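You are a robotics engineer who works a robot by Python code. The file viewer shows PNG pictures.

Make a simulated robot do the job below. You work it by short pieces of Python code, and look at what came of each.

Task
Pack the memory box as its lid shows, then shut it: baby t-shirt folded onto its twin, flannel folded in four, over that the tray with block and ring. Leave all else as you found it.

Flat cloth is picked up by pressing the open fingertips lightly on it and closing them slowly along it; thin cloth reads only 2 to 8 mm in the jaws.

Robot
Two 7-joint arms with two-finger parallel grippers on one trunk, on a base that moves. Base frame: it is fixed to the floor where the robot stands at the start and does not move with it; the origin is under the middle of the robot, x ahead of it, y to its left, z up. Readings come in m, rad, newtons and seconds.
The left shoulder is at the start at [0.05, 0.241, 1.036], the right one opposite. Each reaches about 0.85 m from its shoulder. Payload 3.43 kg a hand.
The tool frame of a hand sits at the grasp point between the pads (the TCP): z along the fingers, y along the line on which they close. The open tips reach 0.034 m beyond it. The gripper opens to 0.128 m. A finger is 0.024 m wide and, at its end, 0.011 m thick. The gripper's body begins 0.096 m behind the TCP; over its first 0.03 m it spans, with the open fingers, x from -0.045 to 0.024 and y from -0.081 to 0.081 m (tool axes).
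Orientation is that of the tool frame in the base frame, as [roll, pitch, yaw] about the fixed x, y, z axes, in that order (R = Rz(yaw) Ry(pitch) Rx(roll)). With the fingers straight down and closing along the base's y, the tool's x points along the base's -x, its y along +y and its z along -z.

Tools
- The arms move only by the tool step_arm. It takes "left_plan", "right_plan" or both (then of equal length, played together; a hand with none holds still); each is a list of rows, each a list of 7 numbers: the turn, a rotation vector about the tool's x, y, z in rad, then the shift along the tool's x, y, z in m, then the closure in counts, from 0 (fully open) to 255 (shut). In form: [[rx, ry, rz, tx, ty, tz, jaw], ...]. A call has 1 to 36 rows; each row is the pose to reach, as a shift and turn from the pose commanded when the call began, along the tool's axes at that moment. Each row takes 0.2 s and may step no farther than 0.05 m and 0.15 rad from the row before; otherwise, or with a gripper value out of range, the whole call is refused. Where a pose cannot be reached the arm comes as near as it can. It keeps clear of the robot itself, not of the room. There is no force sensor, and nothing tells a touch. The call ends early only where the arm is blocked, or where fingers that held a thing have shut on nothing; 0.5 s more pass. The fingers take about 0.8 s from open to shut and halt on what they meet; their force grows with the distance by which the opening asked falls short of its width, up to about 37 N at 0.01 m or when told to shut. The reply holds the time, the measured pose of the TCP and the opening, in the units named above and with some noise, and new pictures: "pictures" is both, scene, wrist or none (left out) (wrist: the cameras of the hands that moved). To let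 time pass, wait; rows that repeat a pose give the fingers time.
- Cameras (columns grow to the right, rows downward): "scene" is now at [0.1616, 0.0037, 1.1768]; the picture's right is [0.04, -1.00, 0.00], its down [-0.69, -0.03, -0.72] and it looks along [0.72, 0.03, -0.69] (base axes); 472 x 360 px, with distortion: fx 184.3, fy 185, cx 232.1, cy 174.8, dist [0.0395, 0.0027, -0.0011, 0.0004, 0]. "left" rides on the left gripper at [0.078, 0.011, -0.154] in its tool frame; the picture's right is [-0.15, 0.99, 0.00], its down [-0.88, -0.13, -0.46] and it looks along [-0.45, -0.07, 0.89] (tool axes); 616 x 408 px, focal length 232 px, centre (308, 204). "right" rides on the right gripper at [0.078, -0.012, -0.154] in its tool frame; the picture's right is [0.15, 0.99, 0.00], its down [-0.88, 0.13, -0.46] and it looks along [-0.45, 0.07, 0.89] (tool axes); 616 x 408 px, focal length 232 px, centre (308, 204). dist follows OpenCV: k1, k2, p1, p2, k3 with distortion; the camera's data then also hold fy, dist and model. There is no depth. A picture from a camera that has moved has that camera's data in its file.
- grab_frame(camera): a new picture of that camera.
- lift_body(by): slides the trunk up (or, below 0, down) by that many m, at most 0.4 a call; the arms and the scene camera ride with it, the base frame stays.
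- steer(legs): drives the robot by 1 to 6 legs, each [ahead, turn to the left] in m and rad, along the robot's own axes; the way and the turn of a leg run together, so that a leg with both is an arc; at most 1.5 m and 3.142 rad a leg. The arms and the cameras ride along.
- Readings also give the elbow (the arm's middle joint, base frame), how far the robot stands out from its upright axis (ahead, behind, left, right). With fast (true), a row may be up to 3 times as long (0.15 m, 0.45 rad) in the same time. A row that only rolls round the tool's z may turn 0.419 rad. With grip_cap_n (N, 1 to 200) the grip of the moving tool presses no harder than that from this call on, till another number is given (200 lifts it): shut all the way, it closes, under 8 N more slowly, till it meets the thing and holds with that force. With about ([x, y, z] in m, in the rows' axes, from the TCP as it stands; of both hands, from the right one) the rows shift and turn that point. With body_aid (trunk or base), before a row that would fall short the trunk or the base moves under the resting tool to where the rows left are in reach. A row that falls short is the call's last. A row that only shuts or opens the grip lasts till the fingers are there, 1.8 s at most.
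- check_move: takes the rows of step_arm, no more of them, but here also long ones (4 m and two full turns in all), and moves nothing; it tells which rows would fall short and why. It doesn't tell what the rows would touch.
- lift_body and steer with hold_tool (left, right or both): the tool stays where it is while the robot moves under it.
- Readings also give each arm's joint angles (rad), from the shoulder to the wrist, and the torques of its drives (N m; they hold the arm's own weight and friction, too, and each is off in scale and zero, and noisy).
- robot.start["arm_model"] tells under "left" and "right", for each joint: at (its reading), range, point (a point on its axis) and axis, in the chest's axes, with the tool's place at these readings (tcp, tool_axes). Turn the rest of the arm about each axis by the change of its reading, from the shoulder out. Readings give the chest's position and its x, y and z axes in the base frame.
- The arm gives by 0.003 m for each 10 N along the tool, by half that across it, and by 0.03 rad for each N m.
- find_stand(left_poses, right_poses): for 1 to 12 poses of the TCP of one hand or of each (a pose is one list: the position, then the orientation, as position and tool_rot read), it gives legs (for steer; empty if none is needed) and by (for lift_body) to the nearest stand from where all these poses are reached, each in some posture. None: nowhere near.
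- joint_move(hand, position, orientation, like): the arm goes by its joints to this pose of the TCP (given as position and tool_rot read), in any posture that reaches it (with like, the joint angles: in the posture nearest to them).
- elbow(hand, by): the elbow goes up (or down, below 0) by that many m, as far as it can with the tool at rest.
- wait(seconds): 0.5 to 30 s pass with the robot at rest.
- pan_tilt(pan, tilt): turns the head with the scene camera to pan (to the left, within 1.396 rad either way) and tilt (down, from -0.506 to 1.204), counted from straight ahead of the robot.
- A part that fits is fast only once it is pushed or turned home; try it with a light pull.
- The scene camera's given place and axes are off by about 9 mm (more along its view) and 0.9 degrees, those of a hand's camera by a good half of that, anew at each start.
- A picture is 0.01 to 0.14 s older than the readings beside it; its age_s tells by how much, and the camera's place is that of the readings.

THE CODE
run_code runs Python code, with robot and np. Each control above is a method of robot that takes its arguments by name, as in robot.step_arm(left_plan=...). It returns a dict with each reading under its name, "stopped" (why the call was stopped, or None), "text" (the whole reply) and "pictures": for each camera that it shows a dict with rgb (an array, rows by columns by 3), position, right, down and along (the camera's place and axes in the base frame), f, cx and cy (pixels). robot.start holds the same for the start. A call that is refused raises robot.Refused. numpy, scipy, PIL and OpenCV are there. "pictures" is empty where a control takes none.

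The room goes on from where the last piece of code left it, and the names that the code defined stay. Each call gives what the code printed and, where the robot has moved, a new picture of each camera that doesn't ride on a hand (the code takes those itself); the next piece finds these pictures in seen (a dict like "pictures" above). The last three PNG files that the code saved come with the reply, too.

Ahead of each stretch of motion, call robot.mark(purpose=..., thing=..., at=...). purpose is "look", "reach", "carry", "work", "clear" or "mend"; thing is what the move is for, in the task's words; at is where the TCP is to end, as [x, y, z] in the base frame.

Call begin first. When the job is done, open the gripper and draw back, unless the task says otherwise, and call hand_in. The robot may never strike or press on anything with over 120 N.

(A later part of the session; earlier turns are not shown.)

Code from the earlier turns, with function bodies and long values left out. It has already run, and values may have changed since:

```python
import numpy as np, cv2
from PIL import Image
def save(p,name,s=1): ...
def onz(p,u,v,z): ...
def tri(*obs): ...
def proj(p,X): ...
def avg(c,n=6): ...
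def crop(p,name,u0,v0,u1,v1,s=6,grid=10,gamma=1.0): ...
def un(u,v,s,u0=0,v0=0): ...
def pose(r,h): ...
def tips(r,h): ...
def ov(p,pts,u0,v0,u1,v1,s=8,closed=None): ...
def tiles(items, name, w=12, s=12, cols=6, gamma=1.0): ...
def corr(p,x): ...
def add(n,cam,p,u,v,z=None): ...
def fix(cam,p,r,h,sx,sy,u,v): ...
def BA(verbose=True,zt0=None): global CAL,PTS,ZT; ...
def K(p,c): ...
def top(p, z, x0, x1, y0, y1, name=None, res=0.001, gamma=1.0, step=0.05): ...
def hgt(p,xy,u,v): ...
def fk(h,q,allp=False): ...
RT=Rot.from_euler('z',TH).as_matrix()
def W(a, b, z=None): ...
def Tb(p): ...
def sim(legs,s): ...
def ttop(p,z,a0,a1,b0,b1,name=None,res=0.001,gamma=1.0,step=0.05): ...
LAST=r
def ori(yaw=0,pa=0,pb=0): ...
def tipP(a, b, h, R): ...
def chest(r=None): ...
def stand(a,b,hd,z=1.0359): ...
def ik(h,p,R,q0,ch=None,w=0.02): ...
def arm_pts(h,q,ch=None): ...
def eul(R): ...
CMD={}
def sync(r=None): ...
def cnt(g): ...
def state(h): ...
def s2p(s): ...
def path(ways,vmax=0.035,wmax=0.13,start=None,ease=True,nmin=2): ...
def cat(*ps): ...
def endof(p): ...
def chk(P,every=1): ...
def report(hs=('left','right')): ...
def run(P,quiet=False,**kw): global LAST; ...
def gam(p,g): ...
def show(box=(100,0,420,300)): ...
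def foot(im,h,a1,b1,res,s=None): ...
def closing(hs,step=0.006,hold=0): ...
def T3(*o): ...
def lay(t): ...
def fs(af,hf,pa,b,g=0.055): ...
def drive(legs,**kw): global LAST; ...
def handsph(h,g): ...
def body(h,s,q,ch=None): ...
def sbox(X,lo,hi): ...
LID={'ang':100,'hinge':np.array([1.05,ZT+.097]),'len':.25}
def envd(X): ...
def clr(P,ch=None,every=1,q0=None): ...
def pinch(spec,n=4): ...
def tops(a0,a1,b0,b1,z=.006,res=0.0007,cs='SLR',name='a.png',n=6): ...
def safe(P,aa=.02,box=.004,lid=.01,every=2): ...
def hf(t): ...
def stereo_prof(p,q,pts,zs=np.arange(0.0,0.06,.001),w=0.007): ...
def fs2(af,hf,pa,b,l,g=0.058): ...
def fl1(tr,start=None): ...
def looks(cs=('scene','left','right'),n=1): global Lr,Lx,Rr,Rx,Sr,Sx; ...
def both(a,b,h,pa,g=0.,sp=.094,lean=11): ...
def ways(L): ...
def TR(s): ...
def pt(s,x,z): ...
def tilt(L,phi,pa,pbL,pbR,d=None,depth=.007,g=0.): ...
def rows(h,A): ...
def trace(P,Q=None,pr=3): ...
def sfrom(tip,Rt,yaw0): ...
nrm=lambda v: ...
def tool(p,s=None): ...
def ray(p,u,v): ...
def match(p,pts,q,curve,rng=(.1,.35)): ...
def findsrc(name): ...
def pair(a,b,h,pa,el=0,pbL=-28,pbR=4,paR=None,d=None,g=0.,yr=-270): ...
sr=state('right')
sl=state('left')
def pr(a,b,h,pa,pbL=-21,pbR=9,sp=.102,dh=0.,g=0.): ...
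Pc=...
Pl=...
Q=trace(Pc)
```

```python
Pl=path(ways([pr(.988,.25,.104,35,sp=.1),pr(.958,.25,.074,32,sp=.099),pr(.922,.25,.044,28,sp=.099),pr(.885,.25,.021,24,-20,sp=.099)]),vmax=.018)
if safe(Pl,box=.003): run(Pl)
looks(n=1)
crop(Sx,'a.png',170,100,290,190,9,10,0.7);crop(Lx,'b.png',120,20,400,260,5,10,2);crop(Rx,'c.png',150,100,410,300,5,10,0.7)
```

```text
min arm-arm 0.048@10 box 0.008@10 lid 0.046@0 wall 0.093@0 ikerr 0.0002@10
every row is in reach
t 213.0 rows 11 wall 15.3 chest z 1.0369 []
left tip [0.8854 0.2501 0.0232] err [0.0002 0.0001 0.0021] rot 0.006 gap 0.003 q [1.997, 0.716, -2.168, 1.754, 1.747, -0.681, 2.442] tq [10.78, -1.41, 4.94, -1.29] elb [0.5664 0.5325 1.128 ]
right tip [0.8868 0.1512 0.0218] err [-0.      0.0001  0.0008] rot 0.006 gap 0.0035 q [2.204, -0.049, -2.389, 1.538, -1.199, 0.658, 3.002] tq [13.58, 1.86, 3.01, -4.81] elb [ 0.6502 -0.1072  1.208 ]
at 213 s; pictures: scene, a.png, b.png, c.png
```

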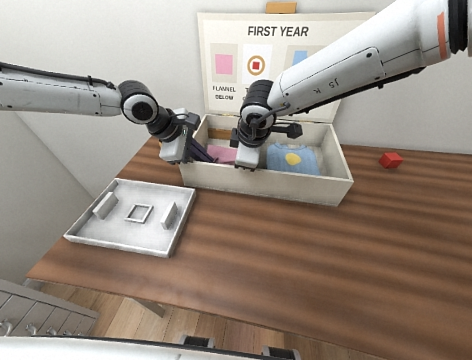

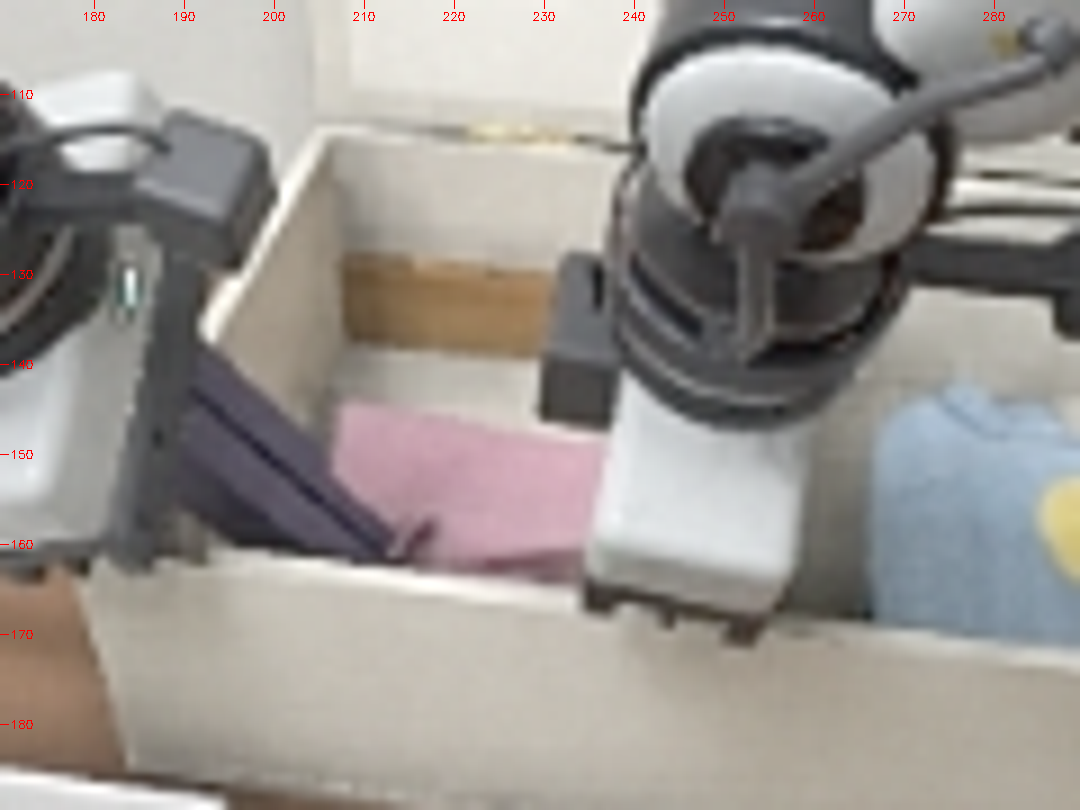

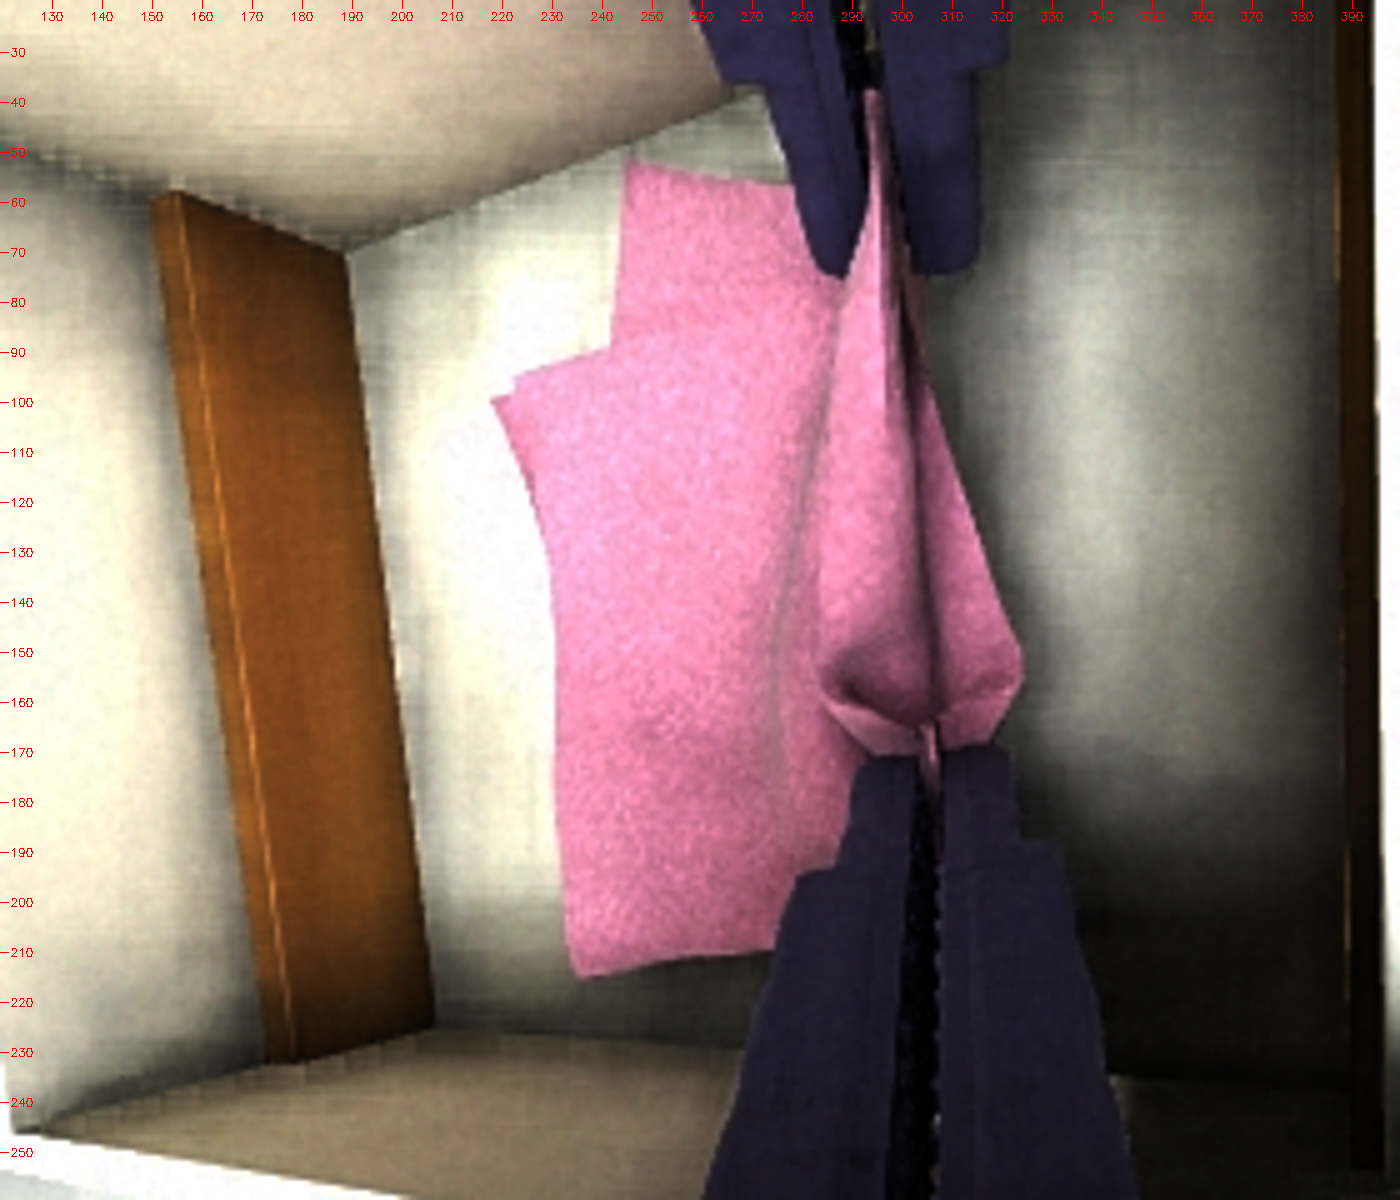

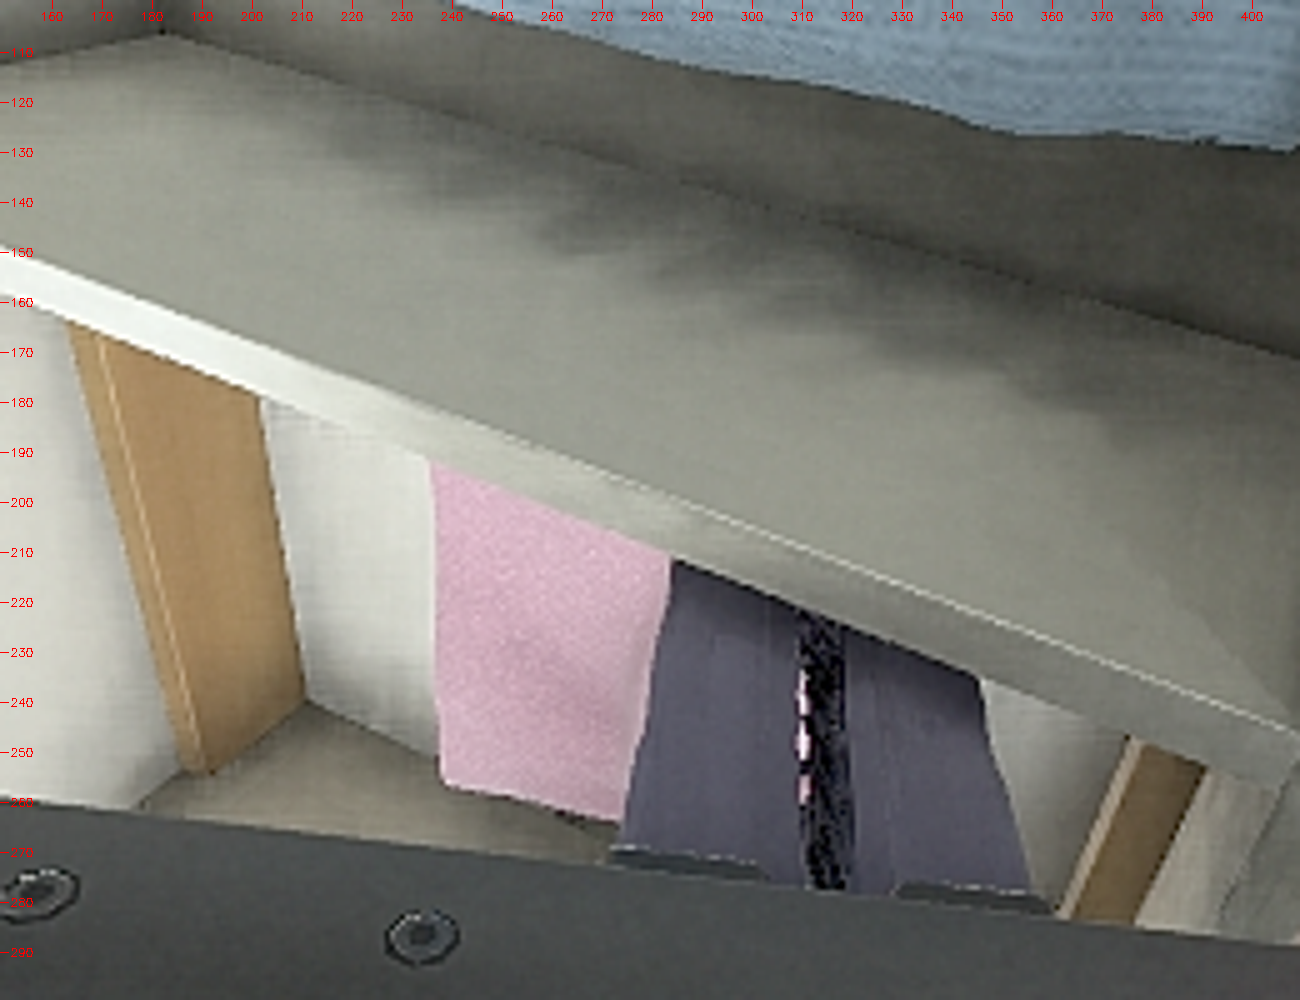

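```python
Sr14,Lr14,Rr14=Sr,Lr,Rr
im=ttop(Lx,ZT+.013,.80,1.05,.10,.31,None,.00025,2,0.02)
for h in CMD: foot(im,h,1.05,.31,.00025)
Image.fromarray(im).save('a.png')
print('M',T3((Lx,235.5,214.5),(Rx,238,256),(Sx,207.5,144.5)))
print('ledge top front L',T3((Lx,177.5,232),(Rx,191.5,254.5)),'top back',T3((Lx,173,232),(Rx,187,254)),'foot',T3((Lx,206,224.5),(Rx,210.5,240)))
```

```text
M (array([0.9671, 0.2786, 0.0286]), array([0.0007, 0.0002, 0.0008]))
ledge top front L (array([1.0313, 0.295 , 0.0484]), array([0.0017, 0.0017])) top back (array([1.0365, 0.2949, 0.0504]), array([0.0013, 0.0013])) foot (array([1.0293, 0.2946, 0.0147]), array([0.0008, 0.0008]))
at 213 s; pictures: a.png
```

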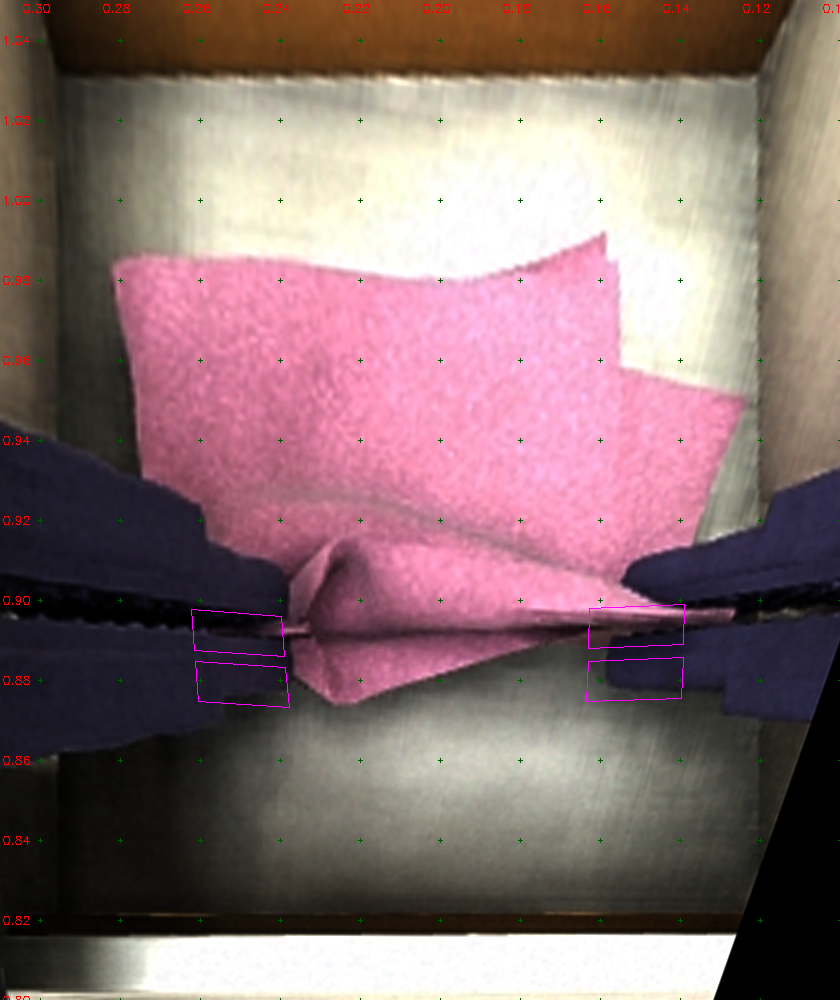

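```python
def wire(p,segs,name,s=2,g=1,box=None):
    rgb=(255*(p['rgb']/255.)**g).astype(np.uint8)
    u0,v0,u1,v1=box or (0,0,rgb.shape[1],rgb.shape[0])
    im=np.array(Image.fromarray(rgb[v0:v1,u0:u1]).resize(((u1-u0)*s,(v1-v0)*s),Image.BICUBIC)).copy()
    for A,B,*c in segs:
        X=np.linspace(A,B,40);X=(X+[0,0,ZT])@RT.T
        ok=((X-p['position'])@p['along'])>.03
        if ok.sum()<2: continue
        uv=proj(p,X[ok]);q=np.clip(((uv-[u0,v0]+.5)*s-.5)*16,-1e6,1e6).astype(np.int32)
        cv2.polylines(im,[q],False,c[0] if c else(0,255,0),1,cv2.LINE_AA,4)
    Image.fromarray(im).save(name)
def rect(a0,a1,b0,b1,h,c=(0,255,0)):
    P=[(a0,b0,h),(a1,b0,h),(a1,b1,h),(a0,b1,h)];return [(P[i],P[(i+1)%4],c) for i in range(4)]
SG=rect(.8,1.05,-.114,.309,.096)+rect(.806,1.044,.113,.303,.096,(255,0,0))+rect(.816,1.034,.113,.303,.006,(0,128,255))
wire(Lx,SG,'b.png',2,2);wire(Rx,SG,'c.png',2,1);wire(Sx,SG,'a.png',6,1,(160,90,370,220))
```

```text
at 213 s; pictures: b.png, c.png, a.png
```

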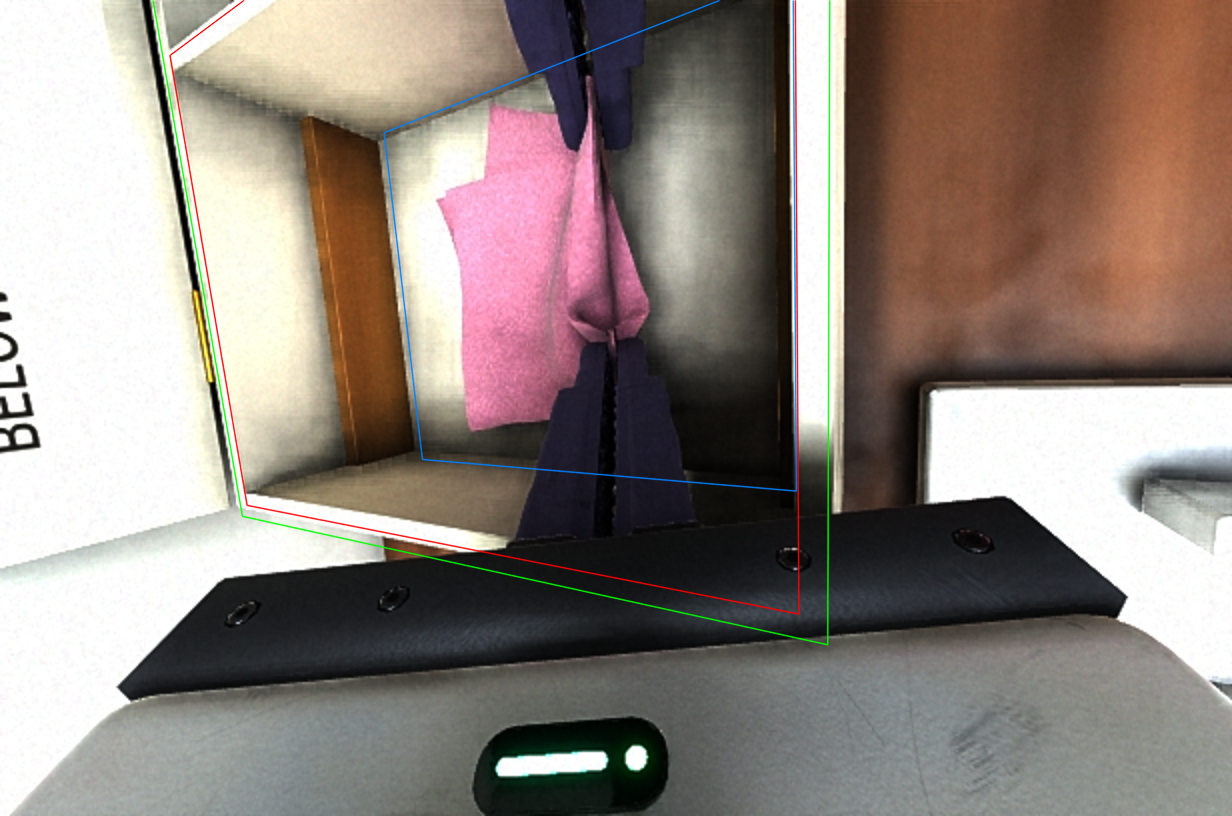

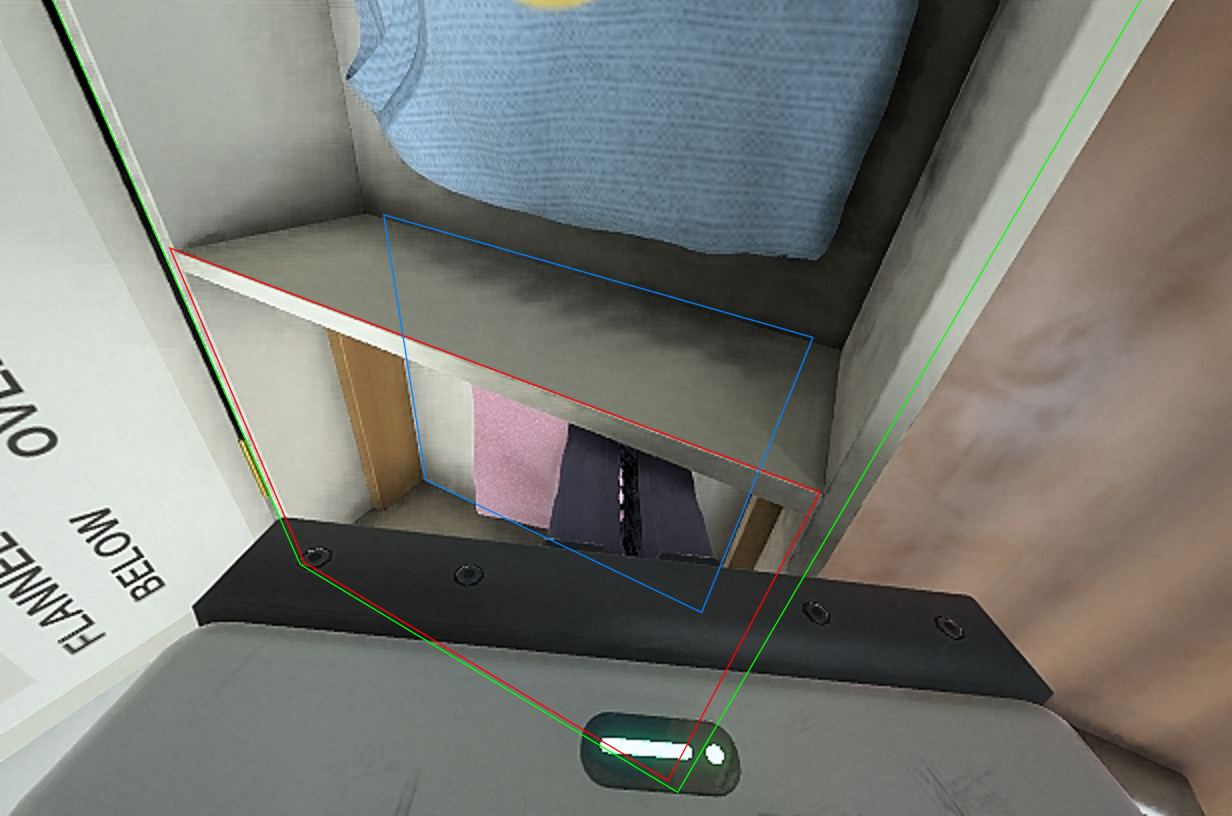

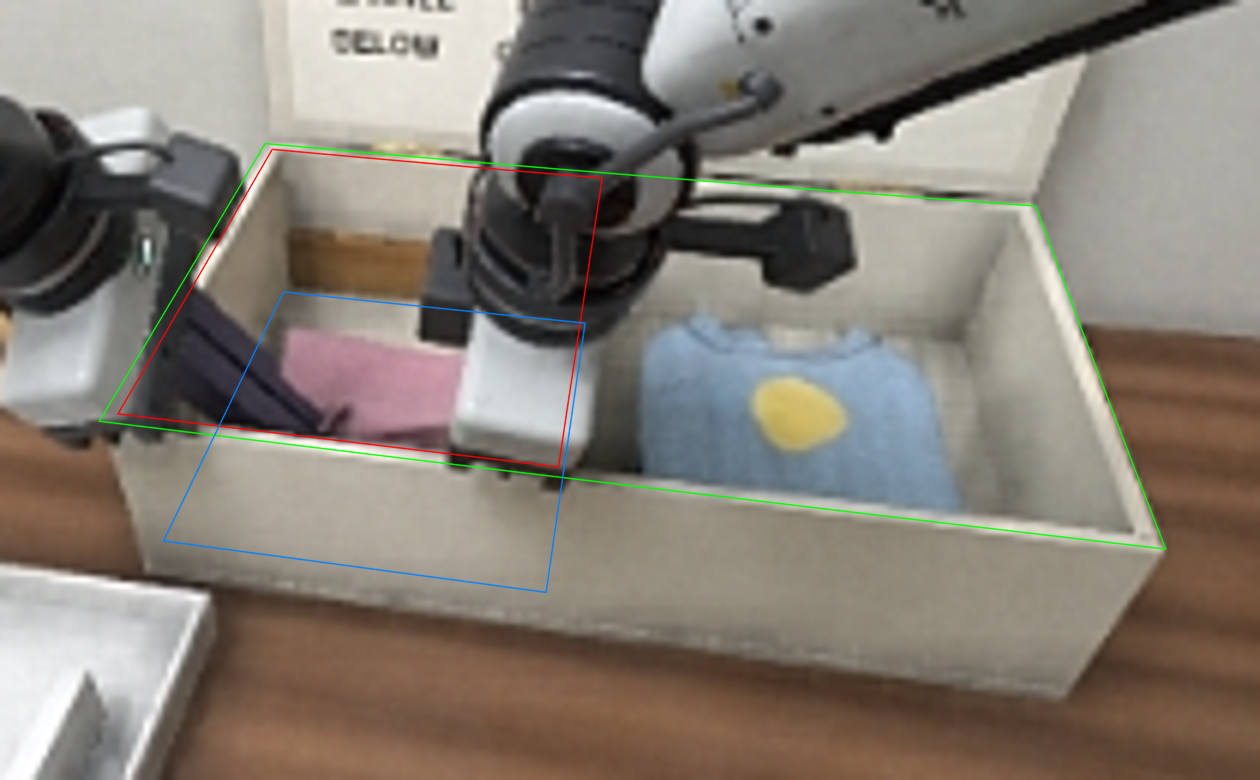

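```python
BX=dict(a0=.798,a1=1.048,w=.008,bs=(-.114,.112,.296),rim=.096)
def envd(X):
    z0,z1=ZT,ZT+BX['rim'];a0,a1,w=BX['a0'],BX['a1'],BX['w'];bl=BX['bs'][-1]+w;br=BX['bs'][0]
    d=[sbox(X,(a0,br,z0),(a0+w,bl,z1)),sbox(X,(a1-w,br,z0),(a1,bl,z1))]+[sbox(X,(a0,b,z0),(a1,b+w,z1)) for b in BX['bs']]
    t=np.radians(LID['ang']);u=np.array([-np.cos(t),np.sin(t)]);n=np.array([np.sin(t),np.cos(t)]);Y=X[:,[0,2]]-LID['hinge']
    l=sbox(np.c_[Y@u,X[:,1],Y@n,X[:,3]],(0,-.114,0),(LID['len'],.309,.007))
    return np.min(d),l.min(),(1.10-X[:,0]-X[:,3]).min()
def hclr(h,A):
    out=[]
    for s in A:
        p,R=s2p(s);S=handsph(h,s[6]);out.append(envd(np.c_[Tb(S[:,:3]@R.T+p),S[:,3]])[:2])
    return np.array(out).T
P=path({'right':[(.886,.151,.024,-269,24,9,.018),(.872,.15,.036,-268,23,8,.02),(.862,.148,.058,-266,21,6,.018),(.895,.143,.072,-266,20,3,.012),(.945,.138,.05,-268,19,0,.004)]},vmax=.016)
print(hclr('right',P['right']));trace(P);clr(P);chk(P)
```

```text
[[0.0037 0.005  0.0069 0.0078 0.008  0.0074 0.0061 0.005  0.0042 0.0038 0.0036]
 [0.1545 0.1588 0.1668 0.1713 0.1633 0.1491 0.1347 0.1207 0.1049 0.0934 0.0879]]
0 {'right': ([2.23, -0.08, -2.43, 1.54, -1.15, 0.62, 2.98], np.float64(0.0001))}
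3 {'right': ([2.29, -0.04, -2.34, 1.55, -1.07, 0.77, 2.86], np.float64(0.0))}
6 {'right': ([2.21, -0.07, -2.31, 1.31, -1.0, 0.96, 2.67], np.float64(0.0))}
9 {'right': ([2.08, -0.12, -2.33, 1.07, -0.98, 1.04, 2.57], np.float64(0.0))}
min arm-arm 0.032@4 box 0.001@0 lid 0.088@10 wall 0.123@10 ikerr 0.0002@1
every row is in reach
at 213 s; pictures: scene
```

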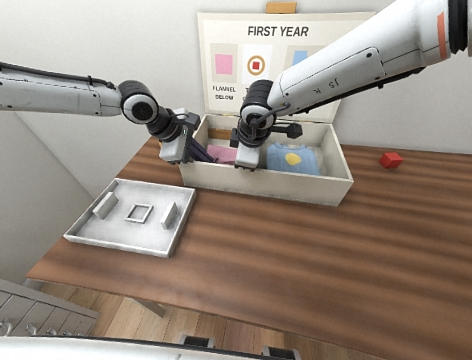

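```python
s0=np.r_[state('right'),.018]
P=cat({'right':s0[None]},path({'right':[(.874,.15,.034,-268,23,8,.02),(.862,.148,.058,-266,21,6,.018),(.895,.143,.072,-266,20,3,.012),(.945,.139,.055,-268,19,0,.0)]},vmax=.018,start={'right':s0}))
robot.mark(purpose='mend',thing='flannel',at=[float(x) for x in s2p(P['right'][-1])[0]])
run(P)
def boxtop(z=.019,name='a.png',g=2):
    looks(n=1)
    im=ttop(Lx,ZT+z,.80,1.05,.10,.31,None,.00025,g,0.02)
    for h in CMD: foot(im,h,1.05,.31,.00025)
    Image.fromarray(im).save(name)
boxtop();crop(Lx,'b.png',160,20,400,240,5,10,2)
```

```text
t 216.0 rows 11 wall 9.0 chest z 1.0369 []
right tip [0.9441 0.1391 0.0554] err [-0.0008  0.      0.0005] rot 0.004 gap 0.0 q [2.049, -0.117, -2.288, 1.037, -1.023, 1.072, 2.564] tq [16.17, 1.76, 2.96, -5.08] elb [ 0.6687 -0.0831  1.166 ]
at 216 s; pictures: scene, a.png, b.png
```

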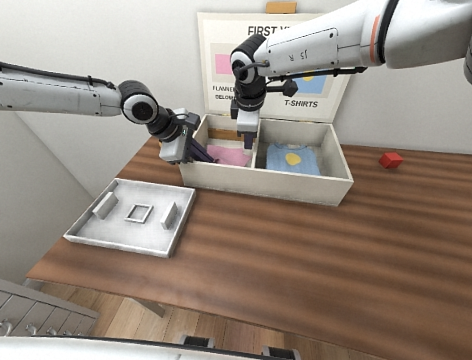

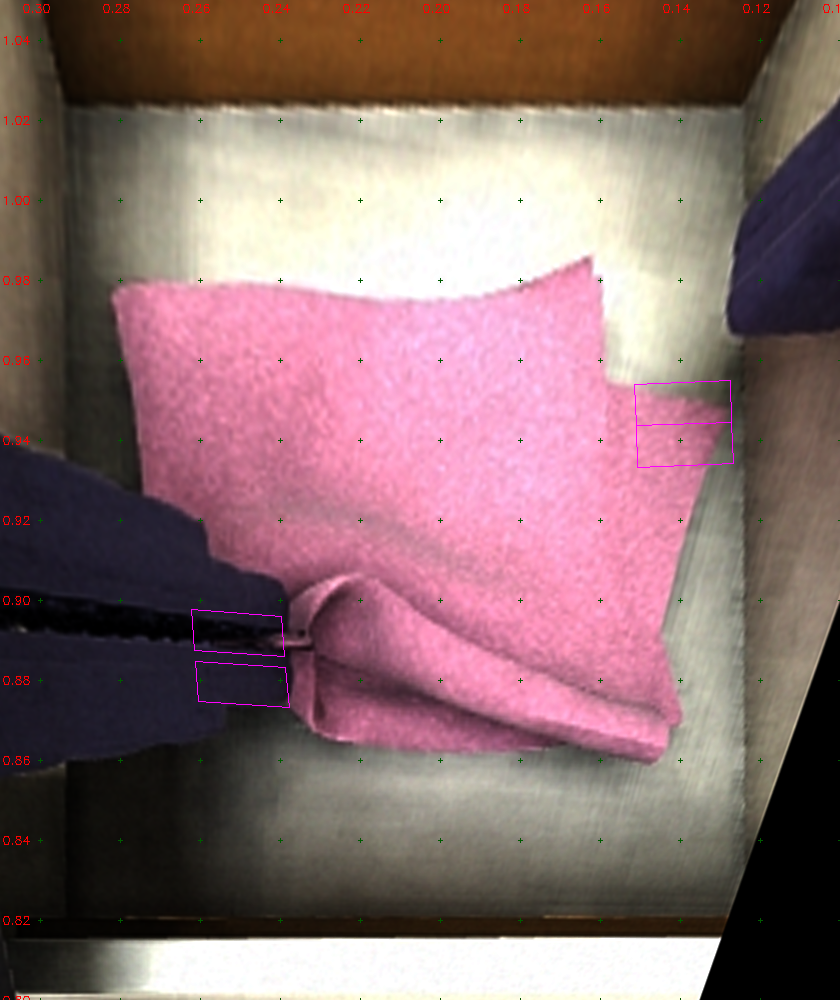

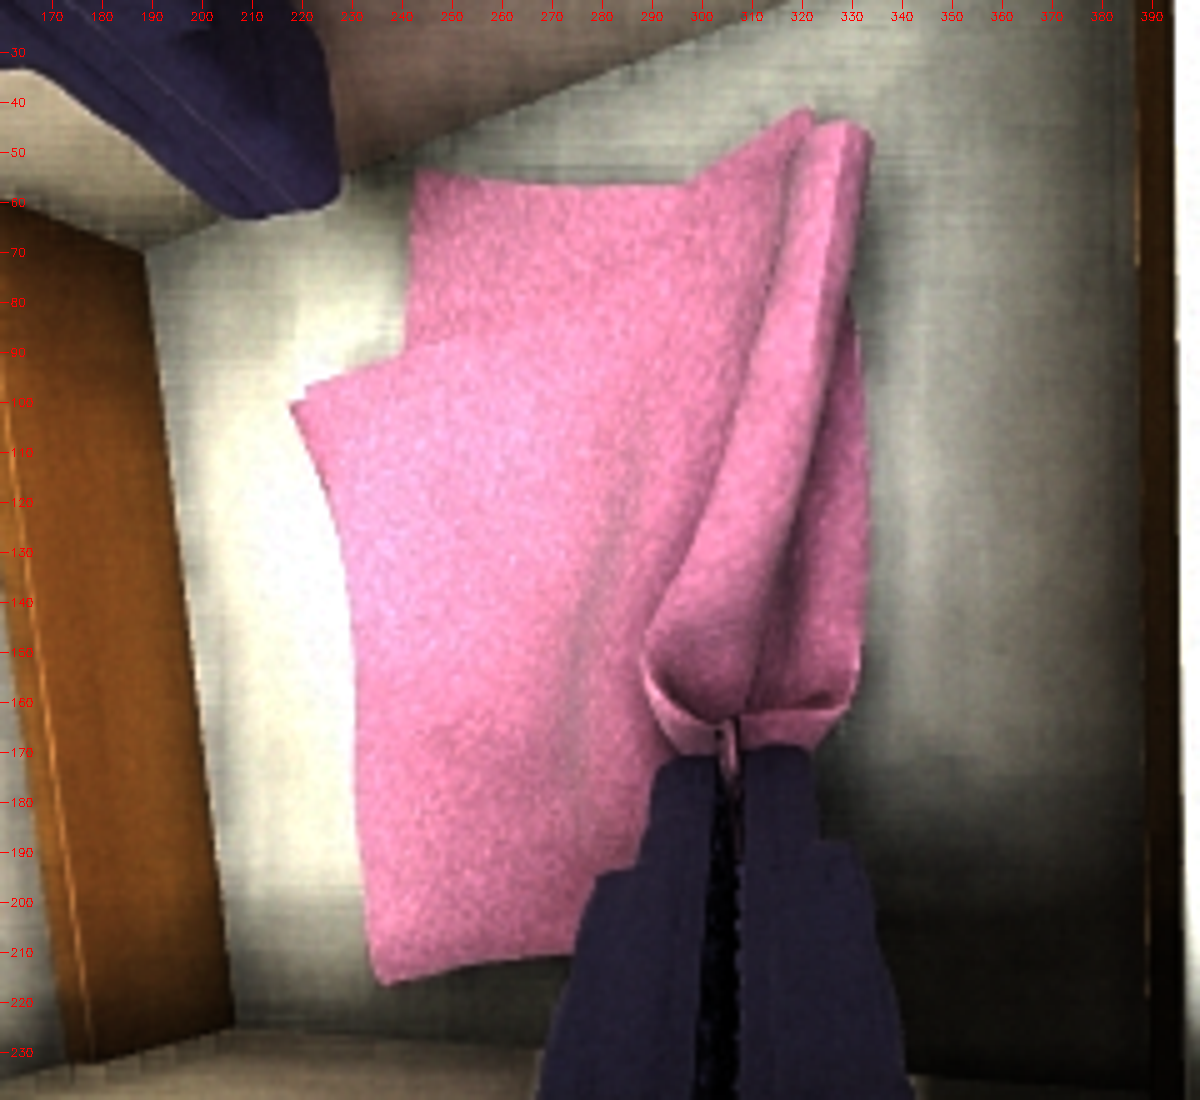

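```python
P=path({'right':[(.950,.1368,.035,-269,19,0,0),(.950,.1365,.0195,-270,19,0,0)]},vmax=.012)
print(hclr('right',P['right']))
run(P);report(['left']);boxtop()
```

```text
[[0.0041 0.0031 0.0026 0.0025 0.0025]
 [0.0866 0.0829 0.0805 0.0793 0.0787]]
t 217.4 rows 5 wall 4.0 chest z 1.0361 []
right tip [0.9497 0.1371 0.0194] err [-0.0002  0.0006 -0.    ] rot 0.005 gap 0.0 q [1.953, -0.103, -2.251, 1.021, -1.136, 1.056, 2.634] tq [16.13, 1.19, 3.39, -4.8] elb [ 0.6801 -0.0859  1.139 ]
left tip [0.8854 0.2502 0.023 ] err [0.0002 0.0002 0.0019] rot 0.006 gap 0.003 q [1.998, 0.716, -2.166, 1.752, 1.749, -0.682, 2.442] tq [11.04, -1.39, 4.82, -1.38] elb [0.5664 0.5325 1.127 ]
at 217 s; pictures: scene, a.png
```

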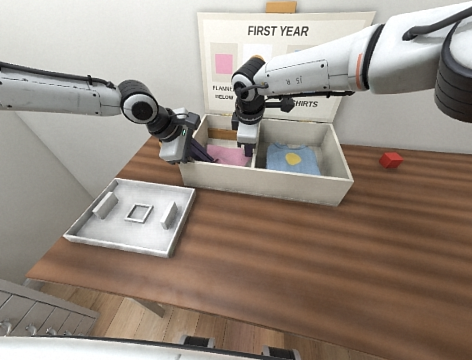

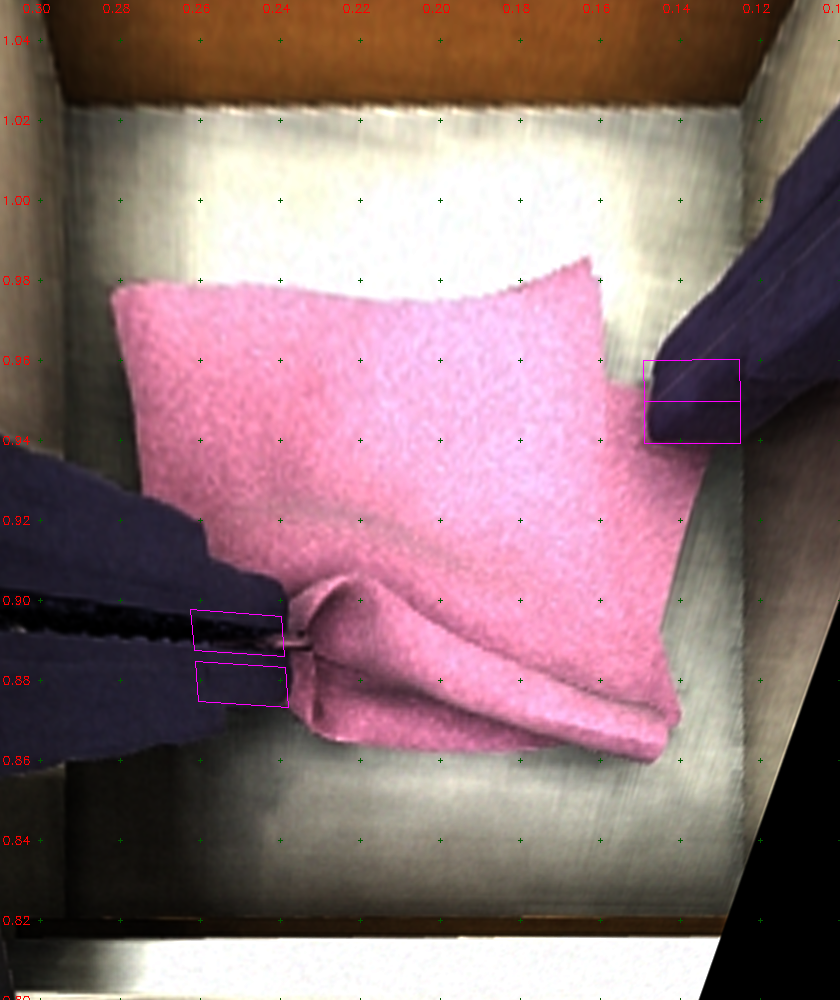

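```python
def errz(h): return float((pose(LAST,h)[0]-CMD[h][0])[2])
hh=.0195
for i in range(3):
    hh-=.003 if i==0 else .002
    run({'right':np.array([[.950,.1365,hh,-270,19,0,0]])})
    if errz('right')>.0009: break
print(hh,errz('right'))
if errz('right')>.0009:
    P=path({'right':[(.964,.141,hh,-270,19.5,0,0),(.977,.149,hh,-270,20,1,0)]},vmax=.008)
    print(hclr('right',P['right']))
    if chk(P).startswith('every'): run(P)
boxtop();crop(Lx,'b.png',160,20,400,240,5,10,2)
```

```text
t 217.8 rows 1 wall 1.3 chest z 1.0361 []
right tip [0.9496 0.1369 0.0162] err [-0.0004  0.0004 -0.0002] rot 0.005 gap 0.0 q [1.95, -0.103, -2.255, 1.023, -1.138, 1.052, 2.635] tq [16.54, 1.35, 3.52, -4.74] elb [ 0.6811 -0.0858  1.138 ]
t 218.3 rows 1 wall 1.5 chest z 1.0362 []
right tip [0.9492 0.137  0.0153] err [-0.0007  0.0005  0.0009] rot 0.005 gap 0.0 q [1.948, -0.103, -2.255, 1.026, -1.14, 1.049, 2.639] tq [15.77, 1.58, 3.39, -4.86] elb [ 0.6811 -0.0858  1.138 ]
t 218.8 rows 1 wall 1.5 chest z 1.0362 []
right tip [0.9494 0.137  0.0144] err [-0.0006  0.0005  0.0019] rot 0.004 gap 0.0 q [1.948, -0.103, -2.257, 1.028, -1.141, 1.045, 2.641] tq [13.78, 1.24, 2.72, -4.13] elb [ 0.6811 -0.0858  1.137 ]
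0.0125 0.0018527594119471802
[[0.0031 0.0046 0.0071 0.0099 0.0122 0.0135]
 [0.0754 0.0707 0.065  0.0597 0.0557 0.0537]]
every row is in reach
t 220.3 rows 6 wall 4.6 chest z 1.0363 []
right tip [0.9761 0.1492 0.0145] err [-0.0008  0.0001  0.0021] rot 0.004 gap 0.0 q [1.848, -0.143, -2.18, 0.829, -1.196, 1.1, 2.555] tq [14.78, 0.47, 2.96, -4.02] elb [ 0.6866 -0.0721  1.109 ]
at 220 s; pictures: scene, a.png, b.png
```

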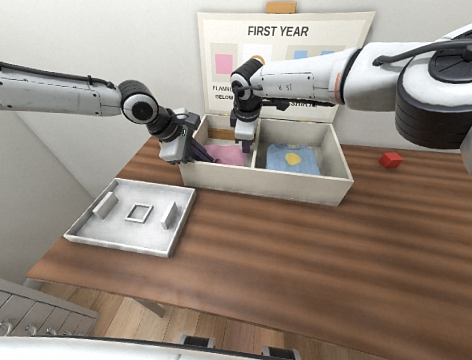

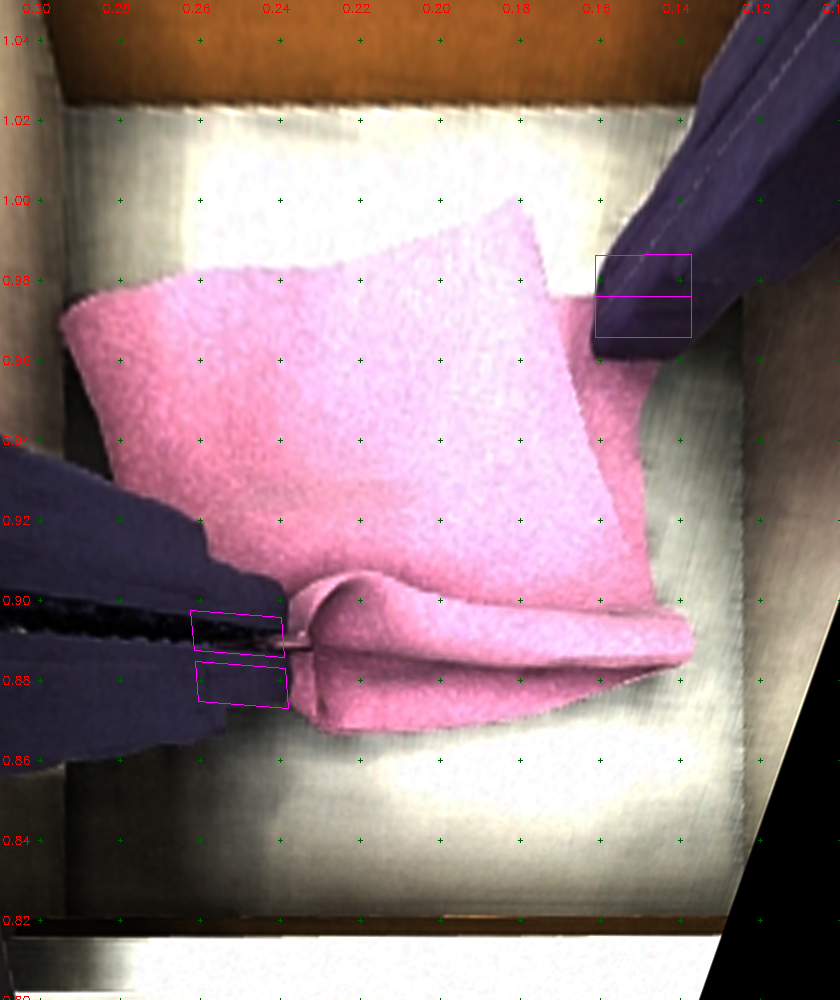

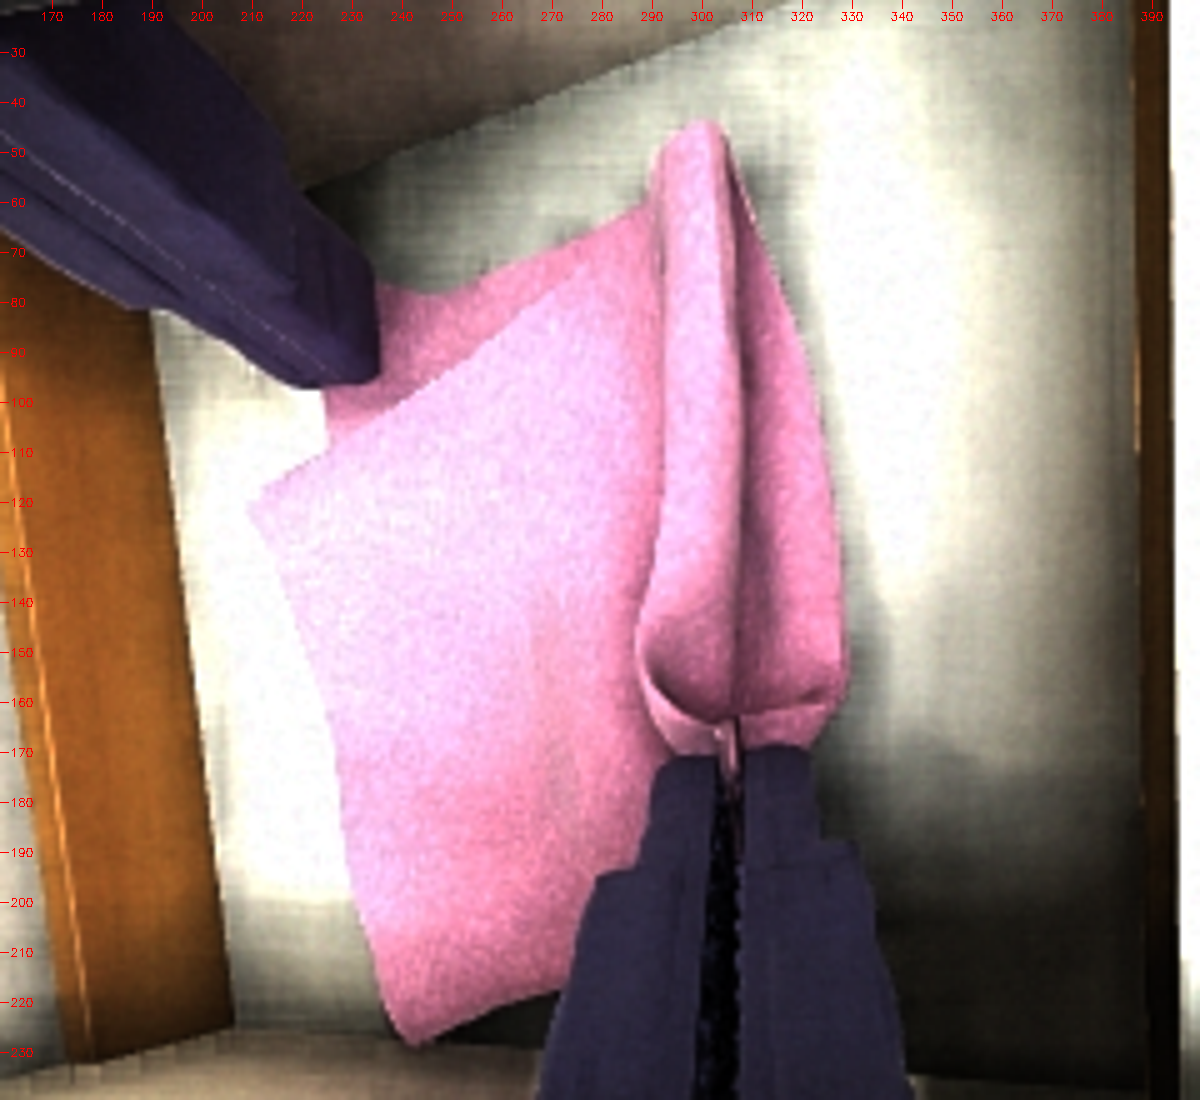

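```python
P=path({'right':[(.990,.165,.0125,-270,24,3,0)],'left':[(.872,.25,.024,90,22,-19,0)]},vmax=.007)
print(hclr('right',P['right']),hclr('left',P['left']));clr(P)
P['right'][:,2]+=np.linspace(0,.0012,len(P['right']))
if chk(P).startswith('every'): run(P)
boxtop();crop(Lx,'b.png',160,20,400,250,5,10,2)
```

```text
[[0.015  0.0176 0.0181 0.0188 0.0192]
 [0.0535 0.0531 0.0525 0.052  0.0518]] [[0.0022 0.0033 0.0038 0.0042 0.0044]
 [0.1546 0.1566 0.159  0.1609 0.1619]]
min arm-arm 0.051@4 box 0.002@0 lid 0.052@4 wall 0.092@4 ikerr 0.0002@2
every row is in reach
t 221.7 rows 5 wall 5.3 chest z 1.0362 []
right tip [0.9895 0.165  0.0154] err [-0.0004 -0.0001  0.0017] rot 0.004 gap 0.0 q [1.845, -0.159, -2.196, 0.834, -1.237, 1.018, 2.601] tq [14.34, 0.18, 2.9, -4.29] elb [ 0.6852 -0.0682  1.107 ]
left tip [0.8718 0.2504 0.025 ] err [-0.0003  0.0005  0.001 ] rot 0.004 gap 0.0028 q [2.018, 0.719, -2.162, 1.775, 1.77, -0.731, 2.445] tq [12.14, -1.3, 5.69, -0.9] elb [0.5643 0.5333 1.132 ]
at 222 s; pictures: scene, a.png, b.png
```

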